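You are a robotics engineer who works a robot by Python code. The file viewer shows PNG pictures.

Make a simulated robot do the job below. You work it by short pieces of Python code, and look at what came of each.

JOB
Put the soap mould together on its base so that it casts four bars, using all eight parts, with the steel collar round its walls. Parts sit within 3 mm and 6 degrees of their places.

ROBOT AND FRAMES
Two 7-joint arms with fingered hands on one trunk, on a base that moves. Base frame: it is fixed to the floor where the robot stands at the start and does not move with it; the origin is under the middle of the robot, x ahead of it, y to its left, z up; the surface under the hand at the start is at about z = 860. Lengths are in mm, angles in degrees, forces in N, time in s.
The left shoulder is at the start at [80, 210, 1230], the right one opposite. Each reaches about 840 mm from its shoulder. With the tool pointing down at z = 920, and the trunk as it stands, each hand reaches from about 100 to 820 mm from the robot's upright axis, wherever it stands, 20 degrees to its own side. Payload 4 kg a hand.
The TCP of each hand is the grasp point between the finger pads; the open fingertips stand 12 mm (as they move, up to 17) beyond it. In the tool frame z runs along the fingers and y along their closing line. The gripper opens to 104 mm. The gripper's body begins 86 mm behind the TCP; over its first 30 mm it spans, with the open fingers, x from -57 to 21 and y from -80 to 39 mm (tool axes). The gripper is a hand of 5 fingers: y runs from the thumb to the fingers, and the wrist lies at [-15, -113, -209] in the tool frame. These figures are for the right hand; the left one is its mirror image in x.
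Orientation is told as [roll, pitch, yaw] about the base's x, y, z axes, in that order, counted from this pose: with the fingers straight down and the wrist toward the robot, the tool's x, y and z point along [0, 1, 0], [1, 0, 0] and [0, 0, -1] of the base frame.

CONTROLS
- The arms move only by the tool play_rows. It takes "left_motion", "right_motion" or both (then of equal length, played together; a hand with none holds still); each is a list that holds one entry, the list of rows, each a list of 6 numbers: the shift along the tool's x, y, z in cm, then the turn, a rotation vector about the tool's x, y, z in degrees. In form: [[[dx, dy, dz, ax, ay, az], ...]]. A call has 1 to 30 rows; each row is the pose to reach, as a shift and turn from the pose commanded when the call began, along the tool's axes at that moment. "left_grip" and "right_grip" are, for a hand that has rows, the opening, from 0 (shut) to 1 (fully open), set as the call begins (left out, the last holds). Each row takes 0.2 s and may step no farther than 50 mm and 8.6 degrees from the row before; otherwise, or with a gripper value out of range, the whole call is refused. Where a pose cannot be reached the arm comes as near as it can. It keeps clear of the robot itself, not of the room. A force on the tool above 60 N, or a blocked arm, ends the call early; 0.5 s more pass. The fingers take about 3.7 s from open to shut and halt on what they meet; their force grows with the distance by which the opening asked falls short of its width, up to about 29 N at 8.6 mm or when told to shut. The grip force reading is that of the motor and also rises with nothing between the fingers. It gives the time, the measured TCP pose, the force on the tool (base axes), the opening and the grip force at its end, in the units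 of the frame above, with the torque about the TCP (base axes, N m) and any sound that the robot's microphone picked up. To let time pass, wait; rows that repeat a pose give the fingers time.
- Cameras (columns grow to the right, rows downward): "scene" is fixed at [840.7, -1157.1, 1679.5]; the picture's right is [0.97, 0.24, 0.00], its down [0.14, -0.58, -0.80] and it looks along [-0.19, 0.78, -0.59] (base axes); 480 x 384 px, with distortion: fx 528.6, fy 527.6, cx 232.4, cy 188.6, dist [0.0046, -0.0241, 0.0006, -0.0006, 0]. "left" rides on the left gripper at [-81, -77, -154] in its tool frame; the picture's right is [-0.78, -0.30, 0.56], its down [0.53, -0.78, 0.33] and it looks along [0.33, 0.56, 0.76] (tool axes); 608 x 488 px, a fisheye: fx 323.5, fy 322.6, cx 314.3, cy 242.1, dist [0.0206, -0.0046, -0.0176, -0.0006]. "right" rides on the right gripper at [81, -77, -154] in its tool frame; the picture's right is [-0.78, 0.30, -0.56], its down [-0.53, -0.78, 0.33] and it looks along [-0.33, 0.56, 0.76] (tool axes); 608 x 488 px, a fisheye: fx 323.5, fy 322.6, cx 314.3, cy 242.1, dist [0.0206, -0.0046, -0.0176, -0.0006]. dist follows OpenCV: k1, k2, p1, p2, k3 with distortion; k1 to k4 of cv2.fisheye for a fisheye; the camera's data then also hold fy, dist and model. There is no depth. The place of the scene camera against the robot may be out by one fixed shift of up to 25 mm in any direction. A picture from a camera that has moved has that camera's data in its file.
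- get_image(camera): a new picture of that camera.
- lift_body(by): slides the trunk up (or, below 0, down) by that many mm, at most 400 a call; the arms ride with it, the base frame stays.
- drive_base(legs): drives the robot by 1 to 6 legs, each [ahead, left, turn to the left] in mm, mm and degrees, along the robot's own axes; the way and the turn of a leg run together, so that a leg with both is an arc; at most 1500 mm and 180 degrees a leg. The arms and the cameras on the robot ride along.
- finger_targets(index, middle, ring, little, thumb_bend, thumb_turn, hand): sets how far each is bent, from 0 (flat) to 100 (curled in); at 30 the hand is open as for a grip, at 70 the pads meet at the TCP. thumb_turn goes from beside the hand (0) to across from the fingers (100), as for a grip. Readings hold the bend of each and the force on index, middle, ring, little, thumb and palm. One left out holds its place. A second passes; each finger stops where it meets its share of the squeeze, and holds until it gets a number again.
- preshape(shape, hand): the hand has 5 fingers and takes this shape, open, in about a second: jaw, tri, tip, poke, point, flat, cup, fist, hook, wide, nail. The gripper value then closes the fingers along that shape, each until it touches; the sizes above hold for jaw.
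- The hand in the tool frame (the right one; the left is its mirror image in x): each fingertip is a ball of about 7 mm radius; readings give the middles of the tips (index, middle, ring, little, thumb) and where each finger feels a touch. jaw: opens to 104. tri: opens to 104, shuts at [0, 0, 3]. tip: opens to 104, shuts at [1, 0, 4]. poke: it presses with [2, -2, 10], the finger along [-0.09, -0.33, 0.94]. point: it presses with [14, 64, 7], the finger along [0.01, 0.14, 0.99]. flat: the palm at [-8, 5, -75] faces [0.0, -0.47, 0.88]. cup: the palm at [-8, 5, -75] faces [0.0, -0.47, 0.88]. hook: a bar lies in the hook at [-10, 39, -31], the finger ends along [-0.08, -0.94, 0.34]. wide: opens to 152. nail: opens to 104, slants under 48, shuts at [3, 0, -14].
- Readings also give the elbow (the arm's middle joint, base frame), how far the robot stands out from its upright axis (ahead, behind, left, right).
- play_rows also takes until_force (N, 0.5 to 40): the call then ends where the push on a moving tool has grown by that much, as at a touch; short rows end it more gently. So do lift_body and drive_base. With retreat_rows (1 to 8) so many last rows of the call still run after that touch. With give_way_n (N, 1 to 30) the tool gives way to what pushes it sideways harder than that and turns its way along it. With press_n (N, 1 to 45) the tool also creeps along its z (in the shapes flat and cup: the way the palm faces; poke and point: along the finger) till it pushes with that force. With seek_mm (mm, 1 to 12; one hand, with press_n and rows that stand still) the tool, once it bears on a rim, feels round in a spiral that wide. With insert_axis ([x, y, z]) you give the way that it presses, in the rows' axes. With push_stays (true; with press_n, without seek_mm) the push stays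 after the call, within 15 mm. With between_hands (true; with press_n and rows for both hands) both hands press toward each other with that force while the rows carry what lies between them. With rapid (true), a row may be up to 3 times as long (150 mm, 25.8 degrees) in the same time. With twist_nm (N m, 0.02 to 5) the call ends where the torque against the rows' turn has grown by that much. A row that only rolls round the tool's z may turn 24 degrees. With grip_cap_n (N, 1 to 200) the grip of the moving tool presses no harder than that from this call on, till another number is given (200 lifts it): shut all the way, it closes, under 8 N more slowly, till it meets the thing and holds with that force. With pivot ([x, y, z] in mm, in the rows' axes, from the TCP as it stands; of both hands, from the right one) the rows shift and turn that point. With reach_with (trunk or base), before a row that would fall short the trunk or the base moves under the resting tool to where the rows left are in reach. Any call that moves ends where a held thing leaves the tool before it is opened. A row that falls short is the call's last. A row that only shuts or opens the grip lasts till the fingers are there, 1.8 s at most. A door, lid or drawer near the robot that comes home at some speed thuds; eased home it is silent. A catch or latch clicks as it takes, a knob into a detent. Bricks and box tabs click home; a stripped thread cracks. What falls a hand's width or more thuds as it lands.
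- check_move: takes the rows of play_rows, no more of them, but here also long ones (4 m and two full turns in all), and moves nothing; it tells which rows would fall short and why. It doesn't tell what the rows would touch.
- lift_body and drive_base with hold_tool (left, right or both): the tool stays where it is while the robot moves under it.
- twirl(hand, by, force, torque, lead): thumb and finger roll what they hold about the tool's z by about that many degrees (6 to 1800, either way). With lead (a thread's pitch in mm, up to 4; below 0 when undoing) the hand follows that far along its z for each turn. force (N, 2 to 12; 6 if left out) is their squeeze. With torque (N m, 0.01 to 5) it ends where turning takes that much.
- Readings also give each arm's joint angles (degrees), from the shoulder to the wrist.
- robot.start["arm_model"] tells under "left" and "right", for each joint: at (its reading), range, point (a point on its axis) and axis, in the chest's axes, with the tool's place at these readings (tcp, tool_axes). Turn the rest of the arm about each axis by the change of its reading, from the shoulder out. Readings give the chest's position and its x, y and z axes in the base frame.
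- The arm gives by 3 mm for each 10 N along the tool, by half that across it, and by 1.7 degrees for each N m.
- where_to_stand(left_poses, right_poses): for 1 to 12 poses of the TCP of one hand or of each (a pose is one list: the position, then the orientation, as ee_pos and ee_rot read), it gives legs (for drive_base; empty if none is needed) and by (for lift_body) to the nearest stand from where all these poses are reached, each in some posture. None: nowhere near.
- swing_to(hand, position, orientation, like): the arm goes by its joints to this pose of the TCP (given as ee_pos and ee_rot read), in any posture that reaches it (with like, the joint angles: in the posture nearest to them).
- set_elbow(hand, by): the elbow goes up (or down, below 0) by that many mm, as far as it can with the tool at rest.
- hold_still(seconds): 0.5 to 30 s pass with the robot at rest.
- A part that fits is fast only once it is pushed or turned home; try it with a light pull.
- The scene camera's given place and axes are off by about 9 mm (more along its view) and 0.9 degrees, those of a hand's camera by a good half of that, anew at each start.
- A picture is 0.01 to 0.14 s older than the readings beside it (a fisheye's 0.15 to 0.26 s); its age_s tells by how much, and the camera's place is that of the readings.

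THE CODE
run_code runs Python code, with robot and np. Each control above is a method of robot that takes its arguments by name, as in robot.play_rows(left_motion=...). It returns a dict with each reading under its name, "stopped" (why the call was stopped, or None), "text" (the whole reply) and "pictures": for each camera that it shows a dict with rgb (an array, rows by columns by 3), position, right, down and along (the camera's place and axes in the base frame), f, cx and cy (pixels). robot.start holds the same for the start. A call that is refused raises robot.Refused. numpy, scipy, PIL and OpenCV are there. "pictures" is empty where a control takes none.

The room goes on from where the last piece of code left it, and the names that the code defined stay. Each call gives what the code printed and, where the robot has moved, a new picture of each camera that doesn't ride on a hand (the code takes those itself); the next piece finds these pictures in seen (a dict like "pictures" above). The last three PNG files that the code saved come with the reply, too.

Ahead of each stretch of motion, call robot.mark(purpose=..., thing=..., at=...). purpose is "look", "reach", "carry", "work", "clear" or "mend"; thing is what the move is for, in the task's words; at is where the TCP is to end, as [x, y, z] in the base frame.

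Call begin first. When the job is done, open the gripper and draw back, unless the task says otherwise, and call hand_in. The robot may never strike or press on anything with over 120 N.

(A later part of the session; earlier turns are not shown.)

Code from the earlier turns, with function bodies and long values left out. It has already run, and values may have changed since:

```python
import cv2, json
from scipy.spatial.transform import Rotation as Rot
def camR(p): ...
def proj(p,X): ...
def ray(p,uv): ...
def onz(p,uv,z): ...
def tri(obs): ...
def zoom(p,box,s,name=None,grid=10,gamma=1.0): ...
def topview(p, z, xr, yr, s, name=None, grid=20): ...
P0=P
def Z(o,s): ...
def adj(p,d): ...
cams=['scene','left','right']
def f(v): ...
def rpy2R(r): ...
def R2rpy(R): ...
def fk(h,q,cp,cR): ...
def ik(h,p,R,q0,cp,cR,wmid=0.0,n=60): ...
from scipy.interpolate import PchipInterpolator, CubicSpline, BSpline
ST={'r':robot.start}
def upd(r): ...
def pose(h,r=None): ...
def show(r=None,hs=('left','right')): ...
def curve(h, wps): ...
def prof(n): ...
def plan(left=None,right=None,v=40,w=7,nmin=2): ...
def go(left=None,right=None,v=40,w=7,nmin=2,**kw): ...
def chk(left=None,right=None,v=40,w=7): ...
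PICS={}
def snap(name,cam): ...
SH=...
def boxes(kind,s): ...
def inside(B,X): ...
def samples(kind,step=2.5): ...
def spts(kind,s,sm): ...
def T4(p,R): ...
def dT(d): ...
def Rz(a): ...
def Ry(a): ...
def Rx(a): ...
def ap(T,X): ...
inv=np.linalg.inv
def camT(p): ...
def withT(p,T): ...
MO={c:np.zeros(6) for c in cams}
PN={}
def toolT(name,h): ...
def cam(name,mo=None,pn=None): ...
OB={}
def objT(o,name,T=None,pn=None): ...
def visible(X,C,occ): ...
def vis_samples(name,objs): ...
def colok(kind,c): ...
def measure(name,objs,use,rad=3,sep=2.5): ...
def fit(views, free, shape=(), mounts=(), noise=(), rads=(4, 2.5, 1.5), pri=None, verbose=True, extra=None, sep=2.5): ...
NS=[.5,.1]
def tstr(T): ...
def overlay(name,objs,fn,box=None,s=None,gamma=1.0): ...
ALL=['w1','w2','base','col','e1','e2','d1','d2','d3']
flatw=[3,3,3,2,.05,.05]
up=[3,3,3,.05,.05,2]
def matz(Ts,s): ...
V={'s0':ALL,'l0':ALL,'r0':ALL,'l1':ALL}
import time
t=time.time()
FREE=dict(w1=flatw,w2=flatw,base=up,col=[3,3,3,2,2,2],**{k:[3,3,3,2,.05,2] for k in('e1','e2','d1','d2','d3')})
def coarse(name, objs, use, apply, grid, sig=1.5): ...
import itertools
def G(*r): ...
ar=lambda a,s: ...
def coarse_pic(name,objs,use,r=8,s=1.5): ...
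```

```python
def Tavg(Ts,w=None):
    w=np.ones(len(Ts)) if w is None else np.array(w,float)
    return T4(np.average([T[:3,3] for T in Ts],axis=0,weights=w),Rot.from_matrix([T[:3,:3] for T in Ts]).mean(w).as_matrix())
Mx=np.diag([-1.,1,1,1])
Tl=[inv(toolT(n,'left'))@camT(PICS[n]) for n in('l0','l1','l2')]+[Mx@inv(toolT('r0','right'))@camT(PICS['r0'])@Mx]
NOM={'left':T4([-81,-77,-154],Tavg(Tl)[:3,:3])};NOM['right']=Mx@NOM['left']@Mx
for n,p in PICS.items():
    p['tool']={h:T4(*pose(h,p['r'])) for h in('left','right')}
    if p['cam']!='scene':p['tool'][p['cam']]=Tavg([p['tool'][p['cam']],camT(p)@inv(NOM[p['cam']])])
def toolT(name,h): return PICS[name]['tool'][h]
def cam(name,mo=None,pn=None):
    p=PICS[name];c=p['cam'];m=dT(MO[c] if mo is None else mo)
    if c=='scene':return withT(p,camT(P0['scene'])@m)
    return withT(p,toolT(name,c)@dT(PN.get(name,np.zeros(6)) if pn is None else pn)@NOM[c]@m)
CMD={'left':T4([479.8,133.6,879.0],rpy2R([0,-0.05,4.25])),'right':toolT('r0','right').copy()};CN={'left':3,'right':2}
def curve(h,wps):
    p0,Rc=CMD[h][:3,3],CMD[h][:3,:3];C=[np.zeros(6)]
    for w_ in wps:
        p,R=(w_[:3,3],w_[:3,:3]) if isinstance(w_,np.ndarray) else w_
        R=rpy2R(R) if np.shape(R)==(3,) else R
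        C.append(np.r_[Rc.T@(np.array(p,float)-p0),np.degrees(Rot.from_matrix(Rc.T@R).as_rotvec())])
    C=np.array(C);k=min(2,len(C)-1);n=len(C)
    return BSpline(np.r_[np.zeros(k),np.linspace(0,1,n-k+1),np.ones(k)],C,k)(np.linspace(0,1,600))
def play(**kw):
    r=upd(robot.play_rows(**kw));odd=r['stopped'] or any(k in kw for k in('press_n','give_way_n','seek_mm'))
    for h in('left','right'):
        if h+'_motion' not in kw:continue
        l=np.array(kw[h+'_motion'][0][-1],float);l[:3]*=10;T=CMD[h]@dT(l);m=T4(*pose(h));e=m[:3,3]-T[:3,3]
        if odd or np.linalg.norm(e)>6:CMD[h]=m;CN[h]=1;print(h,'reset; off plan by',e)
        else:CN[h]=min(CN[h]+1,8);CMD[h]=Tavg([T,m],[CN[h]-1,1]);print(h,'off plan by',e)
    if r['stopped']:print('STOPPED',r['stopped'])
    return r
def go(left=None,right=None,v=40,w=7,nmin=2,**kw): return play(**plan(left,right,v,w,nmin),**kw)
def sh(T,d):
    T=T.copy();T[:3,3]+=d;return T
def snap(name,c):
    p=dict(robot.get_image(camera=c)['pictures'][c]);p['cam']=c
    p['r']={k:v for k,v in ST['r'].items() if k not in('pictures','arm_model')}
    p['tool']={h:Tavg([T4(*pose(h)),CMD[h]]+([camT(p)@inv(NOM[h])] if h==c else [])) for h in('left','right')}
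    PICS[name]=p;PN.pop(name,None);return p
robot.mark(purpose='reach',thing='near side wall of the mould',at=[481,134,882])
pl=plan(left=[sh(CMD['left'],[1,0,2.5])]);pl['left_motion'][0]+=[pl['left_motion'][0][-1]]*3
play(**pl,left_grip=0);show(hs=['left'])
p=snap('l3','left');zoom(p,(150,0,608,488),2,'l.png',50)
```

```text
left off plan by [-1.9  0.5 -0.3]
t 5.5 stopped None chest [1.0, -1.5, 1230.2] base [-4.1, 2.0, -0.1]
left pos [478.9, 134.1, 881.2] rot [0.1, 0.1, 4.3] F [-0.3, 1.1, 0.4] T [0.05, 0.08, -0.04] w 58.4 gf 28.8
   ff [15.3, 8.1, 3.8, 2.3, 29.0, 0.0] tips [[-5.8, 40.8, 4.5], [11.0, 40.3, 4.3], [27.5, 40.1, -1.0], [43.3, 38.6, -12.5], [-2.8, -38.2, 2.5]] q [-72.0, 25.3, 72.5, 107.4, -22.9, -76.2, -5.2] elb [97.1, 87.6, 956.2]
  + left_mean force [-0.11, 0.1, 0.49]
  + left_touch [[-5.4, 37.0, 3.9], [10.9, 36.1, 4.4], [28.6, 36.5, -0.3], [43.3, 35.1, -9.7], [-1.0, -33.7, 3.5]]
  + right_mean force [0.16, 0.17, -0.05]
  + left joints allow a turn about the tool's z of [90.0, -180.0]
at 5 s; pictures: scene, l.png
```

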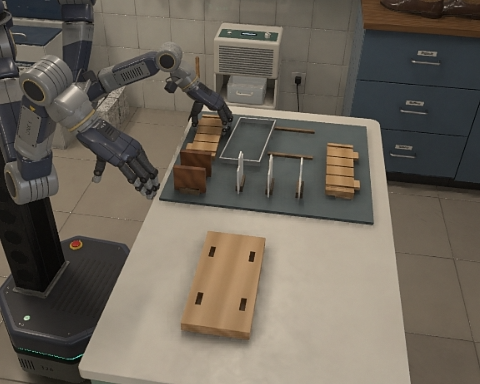

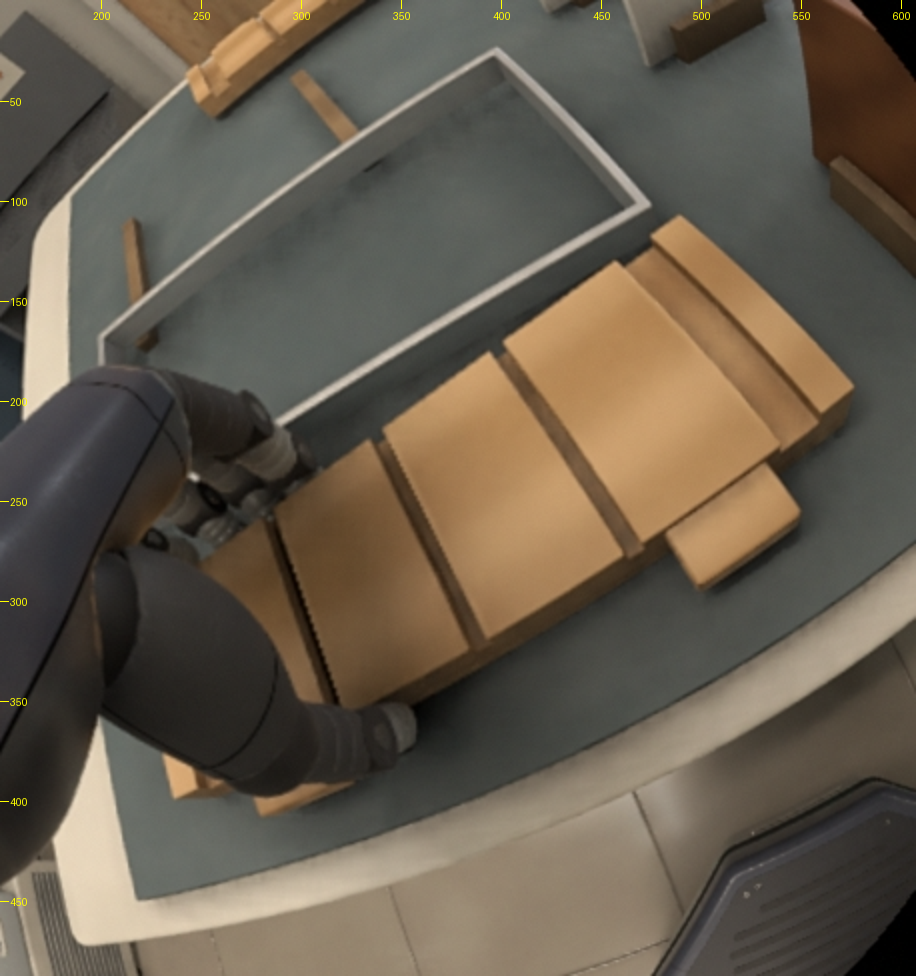

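```python
robot.mark(purpose='carry',thing='near side wall of the mould',at=[500,110,1000])
go(left=[sh(CMD['left'],[0,0,70]),([500,110,1000],[0,0,4.2])],v=22);show(hs=['left'])
p=snap('l4','left')
OB['w1L']=dict(kind='wall',hand='left',T=inv(toolT('l2','left')@dT(PN['l2']))@OB['w1']['T'])
def coarse_obj(name,objs,o,grid,c=(0,0,0),sig=1.5):
    T0=OB[o]['T'].copy();C=T4(c,np.eye(3))
    return coarse(name,objs,[o],lambda d:OB[o].__setitem__('T',T0@C@dT(d)@inv(C)),grid,sig)
def search_obj(name,objs,o,sg,c=(0,0,0),n=2500):
    rng=np.random.default_rng(0)
    for f_,s_ in((1,3),(.5,2),(.25,1.5),(.1,1.)):
        out=coarse_obj(name,objs,o,np.vstack([np.zeros(6),rng.normal(size=(n,6))*np.array(sg)*f_]),c,s_)
    return out
print(search_obj('l4',['w1L'],'w1L',[3,3,3,2,4,2],(-8,0,35)))
fit({'l4':['w1L']},{'w1L':[5]*6})
overlay('l4',['w1L'],'l.png',(150,0,608,488))
```

```text
left off plan by [-0.9  1.2 -0.5]
t 7.6 stopped None chest [1.5, -1.7, 1229.8] base [-4.1, 2.0, -0.1]
left pos [499.1, 111.2, 999.5] rot [0.1, 0.0, 4.4] F [0.7, 0.4, -1.3] T [0.06, 0.01, 0.0] w 56.7 gf 29.6
   ff [14.2, 8.6, 4.1, 3.0, 29.5, 0.0] tips [[-5.8, 40.8, 4.5], [11.0, 40.3, 4.3], [26.7, 41.9, 0.1], [43.3, 38.6, -12.5], [-1.2, -37.9, 3.2]] q [-59.5, 47.0, 56.1, 108.9, -39.5, -91.4, -13.6] elb [172.5, 17.2, 1014.9]
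  + left_touch [[-6.5, 36.8, 4.1], [11.4, 36.4, 3.7], [26.3, 36.5, 0.1], [42.9, 36.1, -8.6], [-0.3, -34.2, 2.5]]
  + left joints allow a turn about the tool's z of [60.0, -170.0]
(array([-0.09, -0.03,  0.07, -0.14,  0.14, -0.14]), np.float64(13.721618880042517), np.float64(13.265257881000204))
l4/w1L:563@0.12
w1L [-34.97 -33.02  -5.36] eul[ 0.35 89.97 89.03] d [-0.92  0.32  0.07  0.05  0.7  -0.24] sd [0.12 0.05 0.06 0.04 0.14 0.07]
at 8 s; pictures: scene, l.png
```

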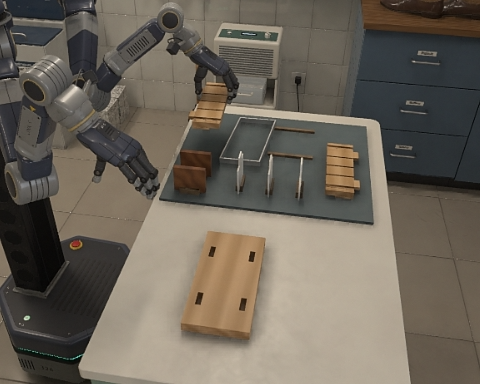

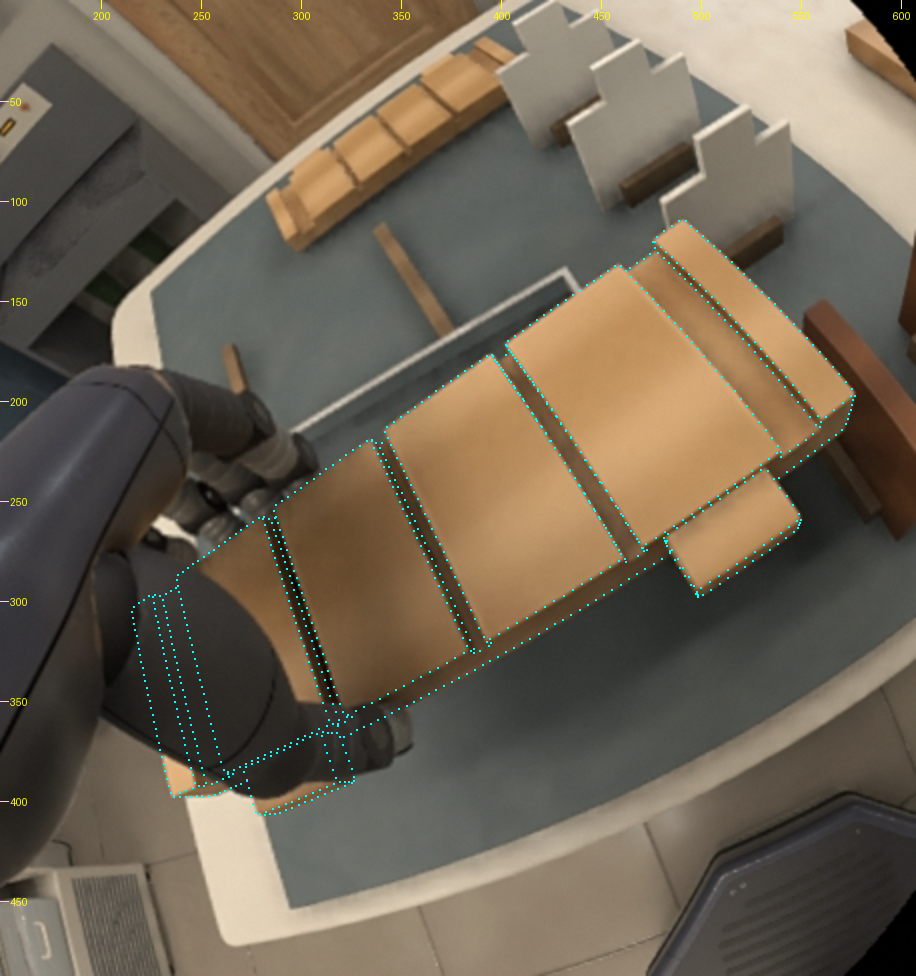

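```python
robot.mark(purpose='carry',thing='near side wall of the mould',at=[600,-50,1000])
r=upd(robot.drive_base(legs=[[102,-160,0]]));show()
for h in('left','right'):CMD[h]=T4(*pose(h));CN[h]=2
for h in('left','right'):
    p=snap(h[0]+'5',h);CMD[h]=Tavg([T4(*pose(h)),camT(p)@inv(NOM[h])]);p['tool'][h]=CMD[h].copy()
snap('s5','scene')
A2=[o for o in ALL if o!='w1']+['w1L']
overlay('l5',A2,'l.png',(0,0,608,488));overlay('r5',['base'],'r.png',(0,0,608,488));overlay('s5',A2,'s.png',(0,0,480,384))
```

```text
t 9.6 stopped None chest [106.3, -161.0, 1230.3] base [100.0, -159.8, -0.1]
left pos [603.7, -46.6, 998.8] rot [0.1, 0.2, 4.6] F [-0.4, -0.6, -1.7] T [0.05, -0.01, 0.02] w 56.7 gf 29.1
   ff [14.1, 8.5, 4.1, 3.0, 29.4, 0.0] tips [[-5.8, 40.8, 4.5], [11.0, 40.3, 4.3], [26.7, 41.9, 0.1], [43.3, 38.6, -12.5], [-1.2, -37.9, 3.2]] q [-59.5, 47.0, 56.1, 108.8, -39.5, -91.3, -13.6] elb [272.3, -135.2, 1016.5]
right pos [558.5, -551.9, 1063.0] rot [0.3, 0.2, 0.3] F [0.6, 0.2, 0.0] T [0.02, 0.02, -0.02] w 103.8 gf 0.1
   ff [0.1, 0.0, 0.1, 0.0, 0.0, 0.0] tips [[5.6, 58.2, 3.5], [-10.7, 58.7, 3.7], [-28.0, 59.2, -0.5], [-43.2, 56.6, -18.7], [-0.1, -59.0, 1.8]] q [45.7, 45.3, -10.1, 106.2, 31.5, -115.2, -13.7] elb [318.8, -512.2, 1004.9]
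  + left_touch [[-5.9, 37.0, 3.2], [10.8, 36.7, 3.8], [27.0, 35.7, 0.1], [43.0, 36.2, -9.2], [-1.6, -34.5, 2.9]]
at 10 s; pictures: scene, l.png, r.png, s.png
```

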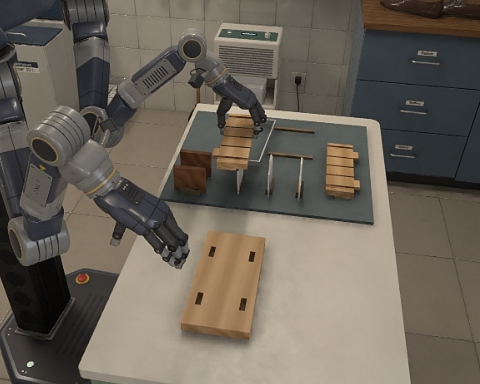

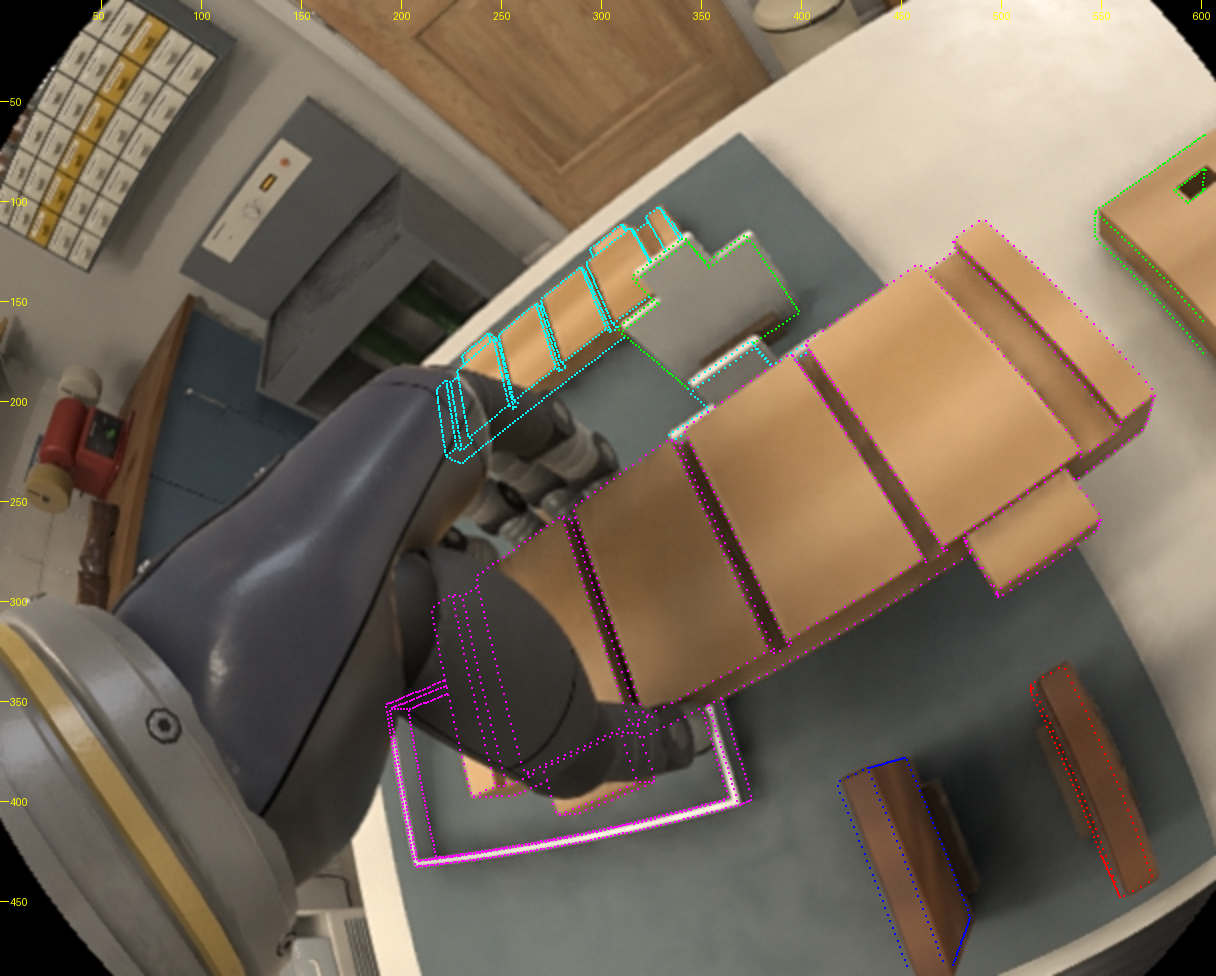

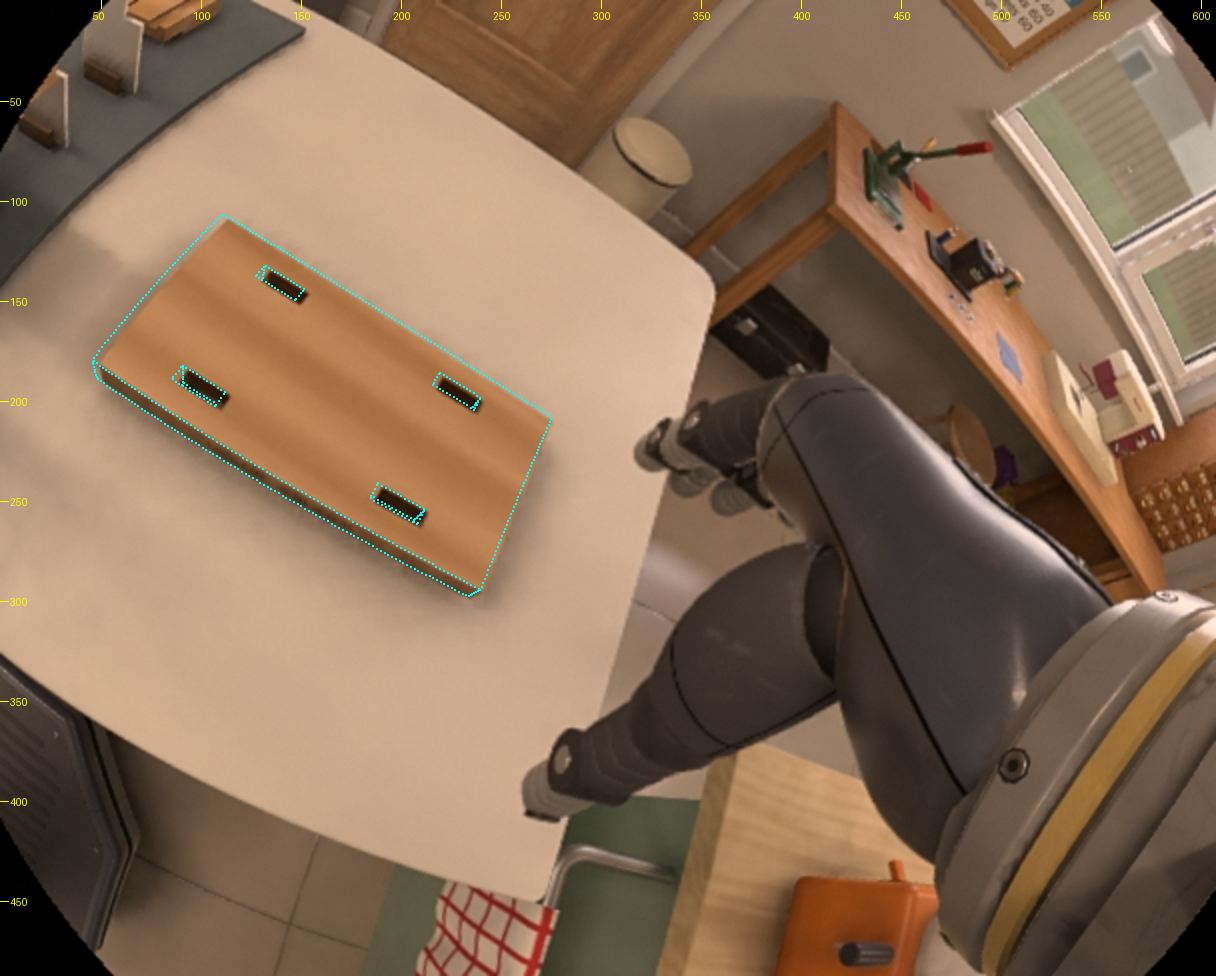

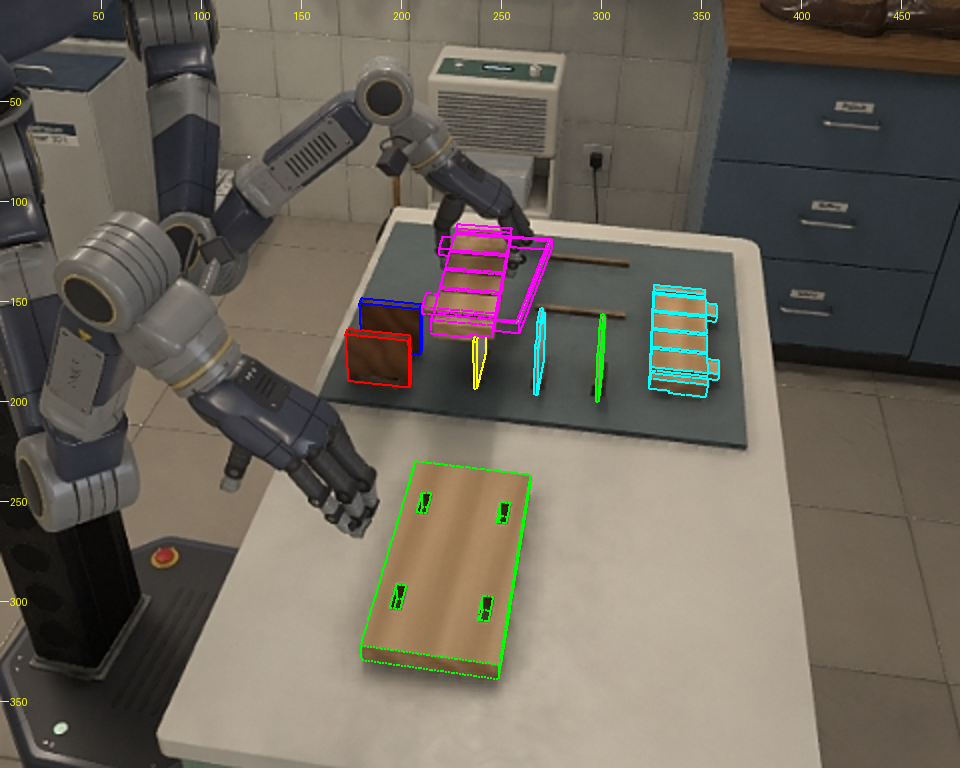

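```python
def TP(p,r): return T4(p,rpy2R(r))
def tl(T,d): return T@T4(d,np.eye(3))
def sim(h,pl,every=3,q=None,T0=None):
    r=ST['r'];cp=np.array(r['chest position']);cR=np.array(r['chest axes']).T;q=r[h+'_joint angles'] if q is None else q
    rows=pl[h+'_motion'][0]
    for i,l in enumerate(rows):
        l=np.array(l);l[:3]*=10;T=(CMD[h] if T0 is None else T0)@dT(l);q,e,ps=ik(h,T[:3,3],T[:3,:3],q,cp,cR,0.01,20)
        if i%every==every-1 or i==len(rows)-1:print(h,i,'tcp',T[:3,3].round(0),'q',q.round(0),'e',round(e,1),'elb',ps[3].round(0),'wr',ps[5].round(0))
HL=TP([680,-150,1100],[0,-82,3])
G1=T4([-9.6,16,40.5],np.array([[0,-1,0],[-1,0,0],[0,0,-1.]]).T)
HR=HL@OB['w1L']['T']@G1;print(HR[:3,3],R2rpy(HR[:3,:3]))
lw=[([615,-70,1085],[0,-25,4]),HL];rw=[([660,-430,1165],[0,4,2]),tl(HR,[-10,0,-55])]
chk(left=lw,right=rw);pl=plan(left=lw,right=rw);sim('left',pl,2);sim('right',pl)
```

```text
[ 688.02 -199.88 1107.06] [-0.92  8.04  3.35]
rows [14, 14] every row is in reach
left fingertips at the last pose, as now bent (base frame): [[688.0, -153.0, 1141.0], [687.0, -136.0, 1141.0], [682.0, -120.0, 1142.0], [670.0, -105.0, 1141.0], [676.0, -149.0, 1063.0]]
right fingertips at the last pose, as now bent (base frame): [[751.0, -197.0, 1152.0], [753.0, -214.0, 1152.0], [754.0, -231.0, 1156.0], [756.0, -245.0, 1175.0], [635.0, -209.0, 1170.0]]
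left 1 tcp [ 607.  -54. 1019.] q [-62.  46.  55. 111. -39. -87. -12.] e 0.0 elb [ 265. -138. 1012.] wr [ 470.  -50. 1213.]
left 3 tcp [ 617.  -69. 1048.] q [-68.  39.  54. 116. -38. -76.  -6.] e 0.0 elb [ 234. -123.  991.] wr [ 438.  -67. 1205.]
left 5 tcp [ 629.  -86. 1068.] q [-75.  31.  54. 118. -39. -61.   5.] e 0.0 elb [205. -90. 966.] wr [ 418.  -85. 1178.]
left 7 tcp [ 643. -103. 1082.] q [-81.  22.  55. 115. -48. -44.  21.] e 0.1 elb [183. -54. 949.] wr [ 411. -103. 1138.]
left 9 tcp [ 657. -122. 1092.] q [-86.  19.  59. 107. -75. -28.  50.] e 0.0 elb [172. -35. 943.] wr [ 419. -121. 1091.]
left 11 tcp [ 672. -141. 1098.] q [ -77.   16.   49.   96. -120.  -28.   98.] e 0.0 elb [184. -21. 939.] wr [ 441. -138. 1041.]
left 13 tcp [ 680. -150. 1100.] q [ -67.   16.   38.   89. -136.  -33.  115.] e 0.0 elb [198. -15. 938.] wr [ 457. -147. 1017.]
right 2 tcp [ 592. -507. 1095.] q [  43.   54.  -20.  102.   35. -114.   -1.] e 0.0 elb [ 348. -533. 1039.] wr [ 484. -524. 1307.]
right 5 tcp [ 635. -426. 1132.] q [  34.   66.  -29.   94.   38. -114.   14.] e 0.0 elb [ 400. -527. 1093.] wr [ 535. -444. 1348.]
right 8 tcp [ 668. -335. 1154.] q [  23.   76.  -37.   84.   40. -112.   26.] e 0.0 elb [ 444. -492. 1142.] wr [ 576. -353. 1373.]
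right 11 tcp [ 691. -240. 1162.] q [  11.   84.  -44.   72.   42. -108.   34.] e 0.0 elb [ 473. -436. 1183.] wr [ 606. -257. 1384.]
right 13 tcp [ 696. -209. 1162.] q [   6.   86.  -46.   67.   42. -106.   36.] e 0.0 elb [ 479. -415. 1195.] wr [ 614. -225. 1385.]
at 10 s; pictures: scene
```

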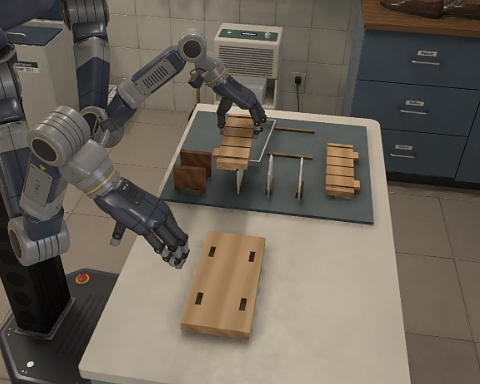

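```python
robot.mark(purpose='carry',thing='first side wall, turned upright for the right hand',at=[680,-150,1100])
go(left=lw,right=rw,right_grip=48/104,v=35,w=6);show()
snap('l6','left');snap('r6','right');snap('s6','scene')
overlay('l6',['w1L'],'l.png',(0,0,608,488));overlay('r6',A2,'r.png',(0,0,608,488))
```

```text
left off plan by [-1.3  1.4  1.8]
right off plan by [-2.35  4.73  2.03]
t 13.9 stopped None chest [106.3, -158.3, 1230.2] base [100.0, -159.8, -0.1]
left pos [678.7, -148.6, 1101.8] rot [0.1, -81.8, 2.8] F [0.1, 0.2, -2.7] T [0.06, -0.02, 0.01] w 56.6 gf 29.4
   ff [14.1, 7.9, 4.0, 2.6, 29.9, 0.0] tips [[-5.6, 39.5, 4.0], [11.0, 40.3, 4.3], [26.7, 41.9, 0.1], [43.3, 38.6, -12.5], [1.2, -38.1, 2.8]] q [-69.7, 15.7, 41.0, 90.5, -135.7, -32.7, 114.2] elb [192.4, -14.3, 931.5]
right pos [693.9, -203.8, 1163.7] rot [-0.7, 7.9, 3.1] F [1.0, -0.6, -0.3] T [0.01, -0.01, 0.02] w 47.3 gf 0.1
   ff [0.1, 0.1, 0.0, 0.0, 0.0, 0.0] tips [[6.1, 31.4, 3.6], [-10.7, 31.6, 4.5], [-26.7, 31.5, -0.3], [-42.9, 34.5, -12.6], [-0.1, -30.6, 2.3]] q [10.1, 90.9, -55.1, 67.9, 52.8, -102.5, 41.7] elb [477.1, -433.9, 1221.7]
  + left_touch [[-5.2, 35.1, 4.3], [11.0, 36.5, 3.0], [26.4, 35.5, 0.1], [43.3, 36.6, -7.9], [1.1, -34.2, 2.3]]
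  + left joints allow a turn about the tool's z of [300.0, -150.0]
  + right joints allow a turn about the tool's z of [70.0, -100.0]
at 14 s; pictures: scene, l.png, r.png
```

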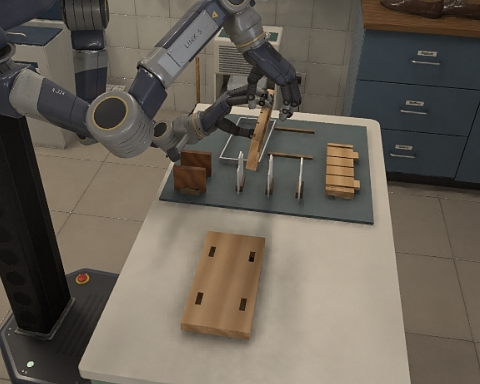

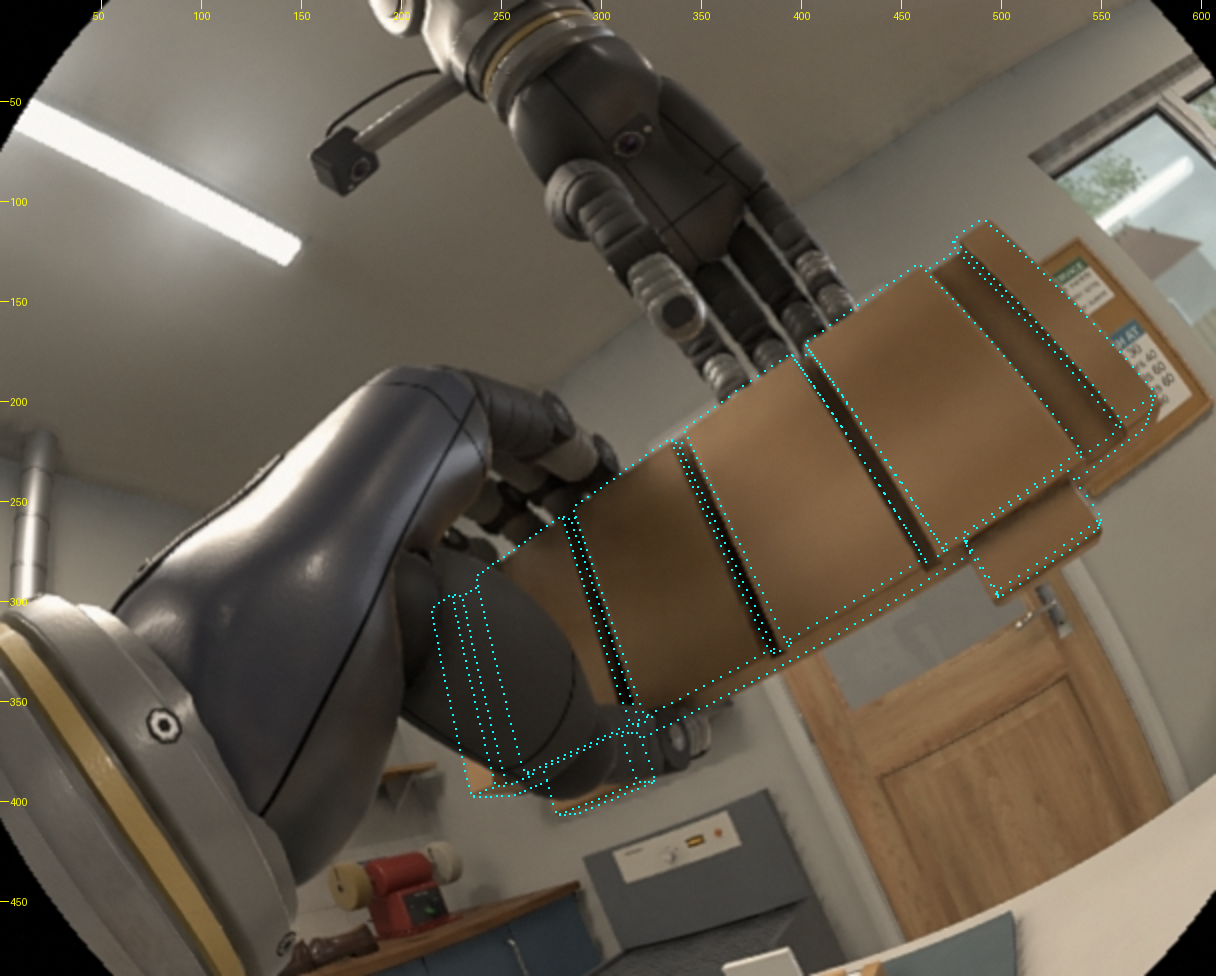

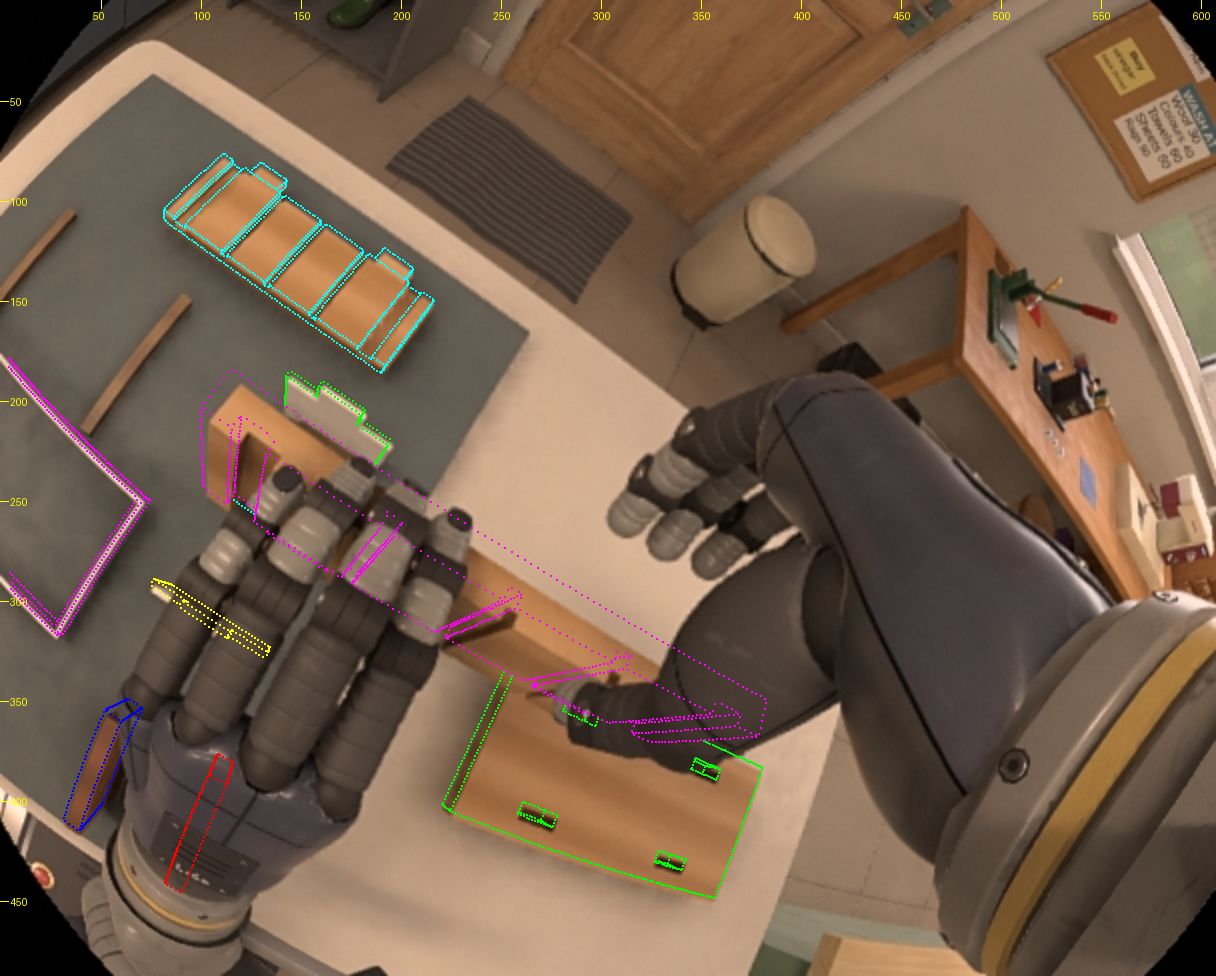

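```python
def shiftall(dz):
    for h in('left','right'):MO[h]=MO[h].copy();MO[h][:3]+=NOM[h][:3,:3].T@np.array([0,0,-dz])
    MO['scene']=MO['scene'].copy();MO['scene'][:3]+=camR(P0['scene'])@np.array([0,0,dz])
    for o in OB.values():o['T'][2,3]+=(-dz if o.get('hand') else dz)
shiftall(4)
OB['w1L6']=dict(kind='wall',hand='left',T=OB['w1L']['T'].copy())
search_obj('l6',['w1L6'],'w1L6',[1,1,1,1,1,1],(-8,0,35),800)
fit({'l6':['w1L6']},{'w1L6':[5]*6})
A3=[o for o in ALL if o!='w1']
V.update(l4=A2,l5=A2,r5=A2,s5=A2,l6=['w1L6'],r6=A3+['w1L6'],s6=['w1L6','base','w2'])
for n in('l4','l5','r5','r6'):print(n,coarse_pic(n,V[n],[o for o in A3],4,1))
FREE.update(w1L=[5]*6,w1L6=[5]*6);NZ=['l0','r0','l1','l2','l4','l5','r5','l6','r6'];NS[:]=[1,.12]
fit(V,FREE,mounts=cams,noise=NZ,extra=matz,rads=(5,3,2),verbose=False)
fit(V,FREE,shape=list(SH),mounts=cams,noise=NZ,extra=matz,rads=(2,1.5))
overlay('r6',V['r6'],'r.png');overlay('s6',V['s6'],'s.png')
```

```text
l6/w1L6:401@0.27
w1L6 [-33.12 -34.42 -10.44] eul[-1.12 89.85 90.37] d [ 0.78 -0.12  0.04 -0.06 -0.46  0.22] sd [0.16 0.07 0.09 0.07 0.22 0.11]
l4 (array([0., 1., 3., 0., 0., 0.]), np.float64(12.46546959977193), np.float64(9.343795910948618))
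l5 (array([2., 0., 2., 0., 0., 0.]), np.float64(12.457034219172074), np.float64(9.50486458602252))
r5 (array([ 3., -1., -3.,  0.,  0.,  0.]), np.float64(13.90216851164328), np.float64(10.14092794662178))
r6 (array([ 1.,  2., -1.,  0.,  0.,  0.]), np.float64(13.158009541113856), np.float64(10.281286674780802))
s0/w1:33@0.08 s0/w2:104@0.15 s0/base:280@0.15 s0/e1:87@0.19 s0/e2:15@0.11 s0/d1:19@0.24 s0/d2:7@0.08 l0/w1:371@0.10 l0/w2:354@0.10 l0/base:182@0.08 l0/col:179@0.06 l0/e1:81@0.50 l0/e2:114@0.16 l0/d1:73@0.08 l0/d2:34@0.11 l0/d3:35@0.17 r0/w1:8@0.07 r0/w2:78@0.16 r0/base:436@0.10 r0/col:25@0.09 r0/e1:162@0.20 r0/e2:55@0.16 r0/d1:59@0.06 r0/d2:21@0.06 r0/d3:11@0.19 l1/w1:431@0.09 l1/w2:285@0.10 l1/col:424@0.07 l1/e2:82@0.11 l1/d1:86@0.12 l1/d2:5@0.20 l1/d3:1@1.54 l2/w1:523@0.11 l2/w2:184@0.08 l2/col:241@0.06 l2/e2:26@0.10 l2/d1:4@0.06 l2/d2:1@0.33 l4/w2:407@0.09 l4/base:20@0.95 l4/col:151@0.10 l4/e1:16@0.08 l4/e2:52@0.09 l4/d1:84@0.07 l4/d2:74@0.09 l4/d3:14@0.17 l4/w1L:553@0.12 l5/w2:134@0.12 l5/base:124@0.11 l5/col:130@0.09 l5/e1:91@0.26 l5/e2:115@0.20 l5/d2:38@0.08 l5/d3:107@0.17 l5/w1L:549@0.13 r5/w2:48@0.06 r5/base:478@0.11 r5/d2:1@0.21 s5/w2:106@0.16 s5/base:281@0.15 s5/e1:82@0.18 s5/e2:16@0.20 s5/d1:21@0.67 s5/d2:7@0.12 s5/w1L:87@0.46 l6/w1L6:394@0.23 r6/w2:288@0.07 r6/base:268@0.11 r6/col:139@0.05 r6/e2:101@0.23 r6/d1:16@0.18 r6/d3:94@0.08 r6/w1L6:188@0.23 s6/w1L6:78@0.33 s6/base:275@0.15 s6/w2:106@0.16
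w1 [450.15  96.03 886.09] eul[  -0.01  -90.   -175.67] d [-0.29  0.32  0.5  -0.02 -0.01  0.01] sd [0.58 0.94 0.62 0.1  0.05 0.05]
w2 [901.16  31.07 886.32] eul[  0.02 -90.09   3.52] d [-0.29 -0.25  0.05  0.02 -0.01 -0.  ] sd [0.63 1.03 0.73 0.14 0.05 0.05]
base [ 666.69 -422.73  880.32] eul[0.09 0.02 3.81] d [ 0.33  0.14 -0.36  0.01  0.    0.02] sd [0.74 0.99 0.67 0.05 0.05 0.11]
col [604.47 108.98 885.09] eul[-0.02 -4.24 -1.64] d [ 0.34 -0.25 -0.43 -0.03 -0.03 -0.02] sd [0.59 0.92 0.61 0.11 0.16 0.11]
e1 [ 505.88 -146.93  866.48] eul[0.08 0.   3.77] d [ 0.49 -0.11 -1.06  0.04  0.    0.06] sd [0.52 0.93 0.65 0.22 0.05 0.28]
e2 [501.19 -76.26 866.29] eul[-0.03  0.02  3.9 ] d [ 0.39 -0.29 -1.11 -0.15  0.    0.  ] sd [0.5  0.92 0.65 0.18 0.05 0.2 ]
d1 [623.53 -93.14 866.41] eul[  1.87   0.02 -86.22] d [ 0.27  0.61 -1.12  0.16  0.    0.08] sd [0.92 0.68 0.66 0.37 0.05 0.24]
d2 [699.13 -88.17 866.39] eul[  2.    -0.01 -86.31] d [ 0.11  0.56 -1.17  0.12  0.    0.04] sd [0.93 0.8  0.67 0.49 0.05 0.35]
d3 [774.64 -83.26 866.3 ] eul[  2.19   0.   -86.13] d [ 0.09  0.38 -1.13  0.03  0.    0.02] sd [0.94 0.9  0.68 0.54 0.05 0.33]
w1L [-35.44 -31.13  -5.93] eul[ 0.45 90.03 88.99] d [-0.47  0.13  0.35 -0.02  0.04  0.01] sd [0.54 0.91 0.53 0.11 0.13 0.09]
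w1L6 [-33.6  -32.44  -6.9 ] eul[-0.98 90.19 90.37] d [-0.51  0.11  0.47 -0.02  0.07  0.02] sd [0.54 0.91 0.53 0.12 0.17 0.08]
{'L': (221.79, 0.33), 'H': (70.57, 0.12), 'T': (15.59, 0.12), 'gd': (5.03, 0.11), 'ld': (4.42, 0.26), 'hl': (45.0, 1.0), 't0': (3.52, 0.23), 'tt': (9.38, 0.43), 'tl': (14.98, 0.08), 'ty': (66.57, 0.15), 'tw': (29.87, 0.24), 'ge': (92.79, 0.14), 'gew': (12.89, 0.06), 'gs': (43.36, 0.07), 'gw': (4.84, 0.03), 'bL': (261.18, 0.47), 'bW': (130.24, 0.3), 'bH': (21.22, 0.25), 'mx': (43.21, 0.15), 'mw': (10.56, 0.26), 'ml': (30.7, 0.51), 'eW': (78.71, 0.33), 'eT': (11.34, 0.13), 'eH': (72.09, 0.38), 'dW': (79.19, 0.36), 'dT': (3.98, 0.12), 'dH': (71.97, 0.4), 'dtw': (31.51, 0.39), 'dth': (22.13, 0.2), 'cL': (231.08, 0.45), 'cW': (112.01, 0.29), 'cT': (3.75, 0.06), 'cH': (16.0, 1.0)}
mount scene [-5.79 -1.55  1.65 -0.84  1.1  -0.35] [2.44 3.47 2.5  0.15 0.11 0.1 ]
mount left [-2.36 -1.44  2.63 -0.06 -0.09 -0.06] [0.84 0.63 0.66 0.09 0.08 0.09]
mount right [ 3.84 -1.2  -4.01  0.39 -0.05 -0.36] [1.05 0.92 0.97 0.11 0.11 0.1 ]
noise l0 [ 0.05 -0.03 -0.38  0.02 -0.06  0.04]
noise r0 [-1.56 -0.69  0.27  0.02 -0.02 -0.05]
noise l1 [-0.96  0.79  0.9   0.02 -0.04  0.03]
noise l2 [ 0.94 -0.48 -2.86  0.08 -0.01 -0.05]
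noise l4 [ 0.19  0.22  0.73  0.03  0.03 -0.  ]
noise l5 [ 2.13 -0.83  0.01 -0.11 -0.   -0.06]
noise r5 [ 1.14 -0.97 -1.18  0.01  0.07 -0.07]
noise l6 [-0. -0. -0.  0.  0.  0.]
noise r6 [ 0.3   1.65  0.28 -0.04 -0.04  0.05]
at 14 s; pictures: r.png, s.png
```

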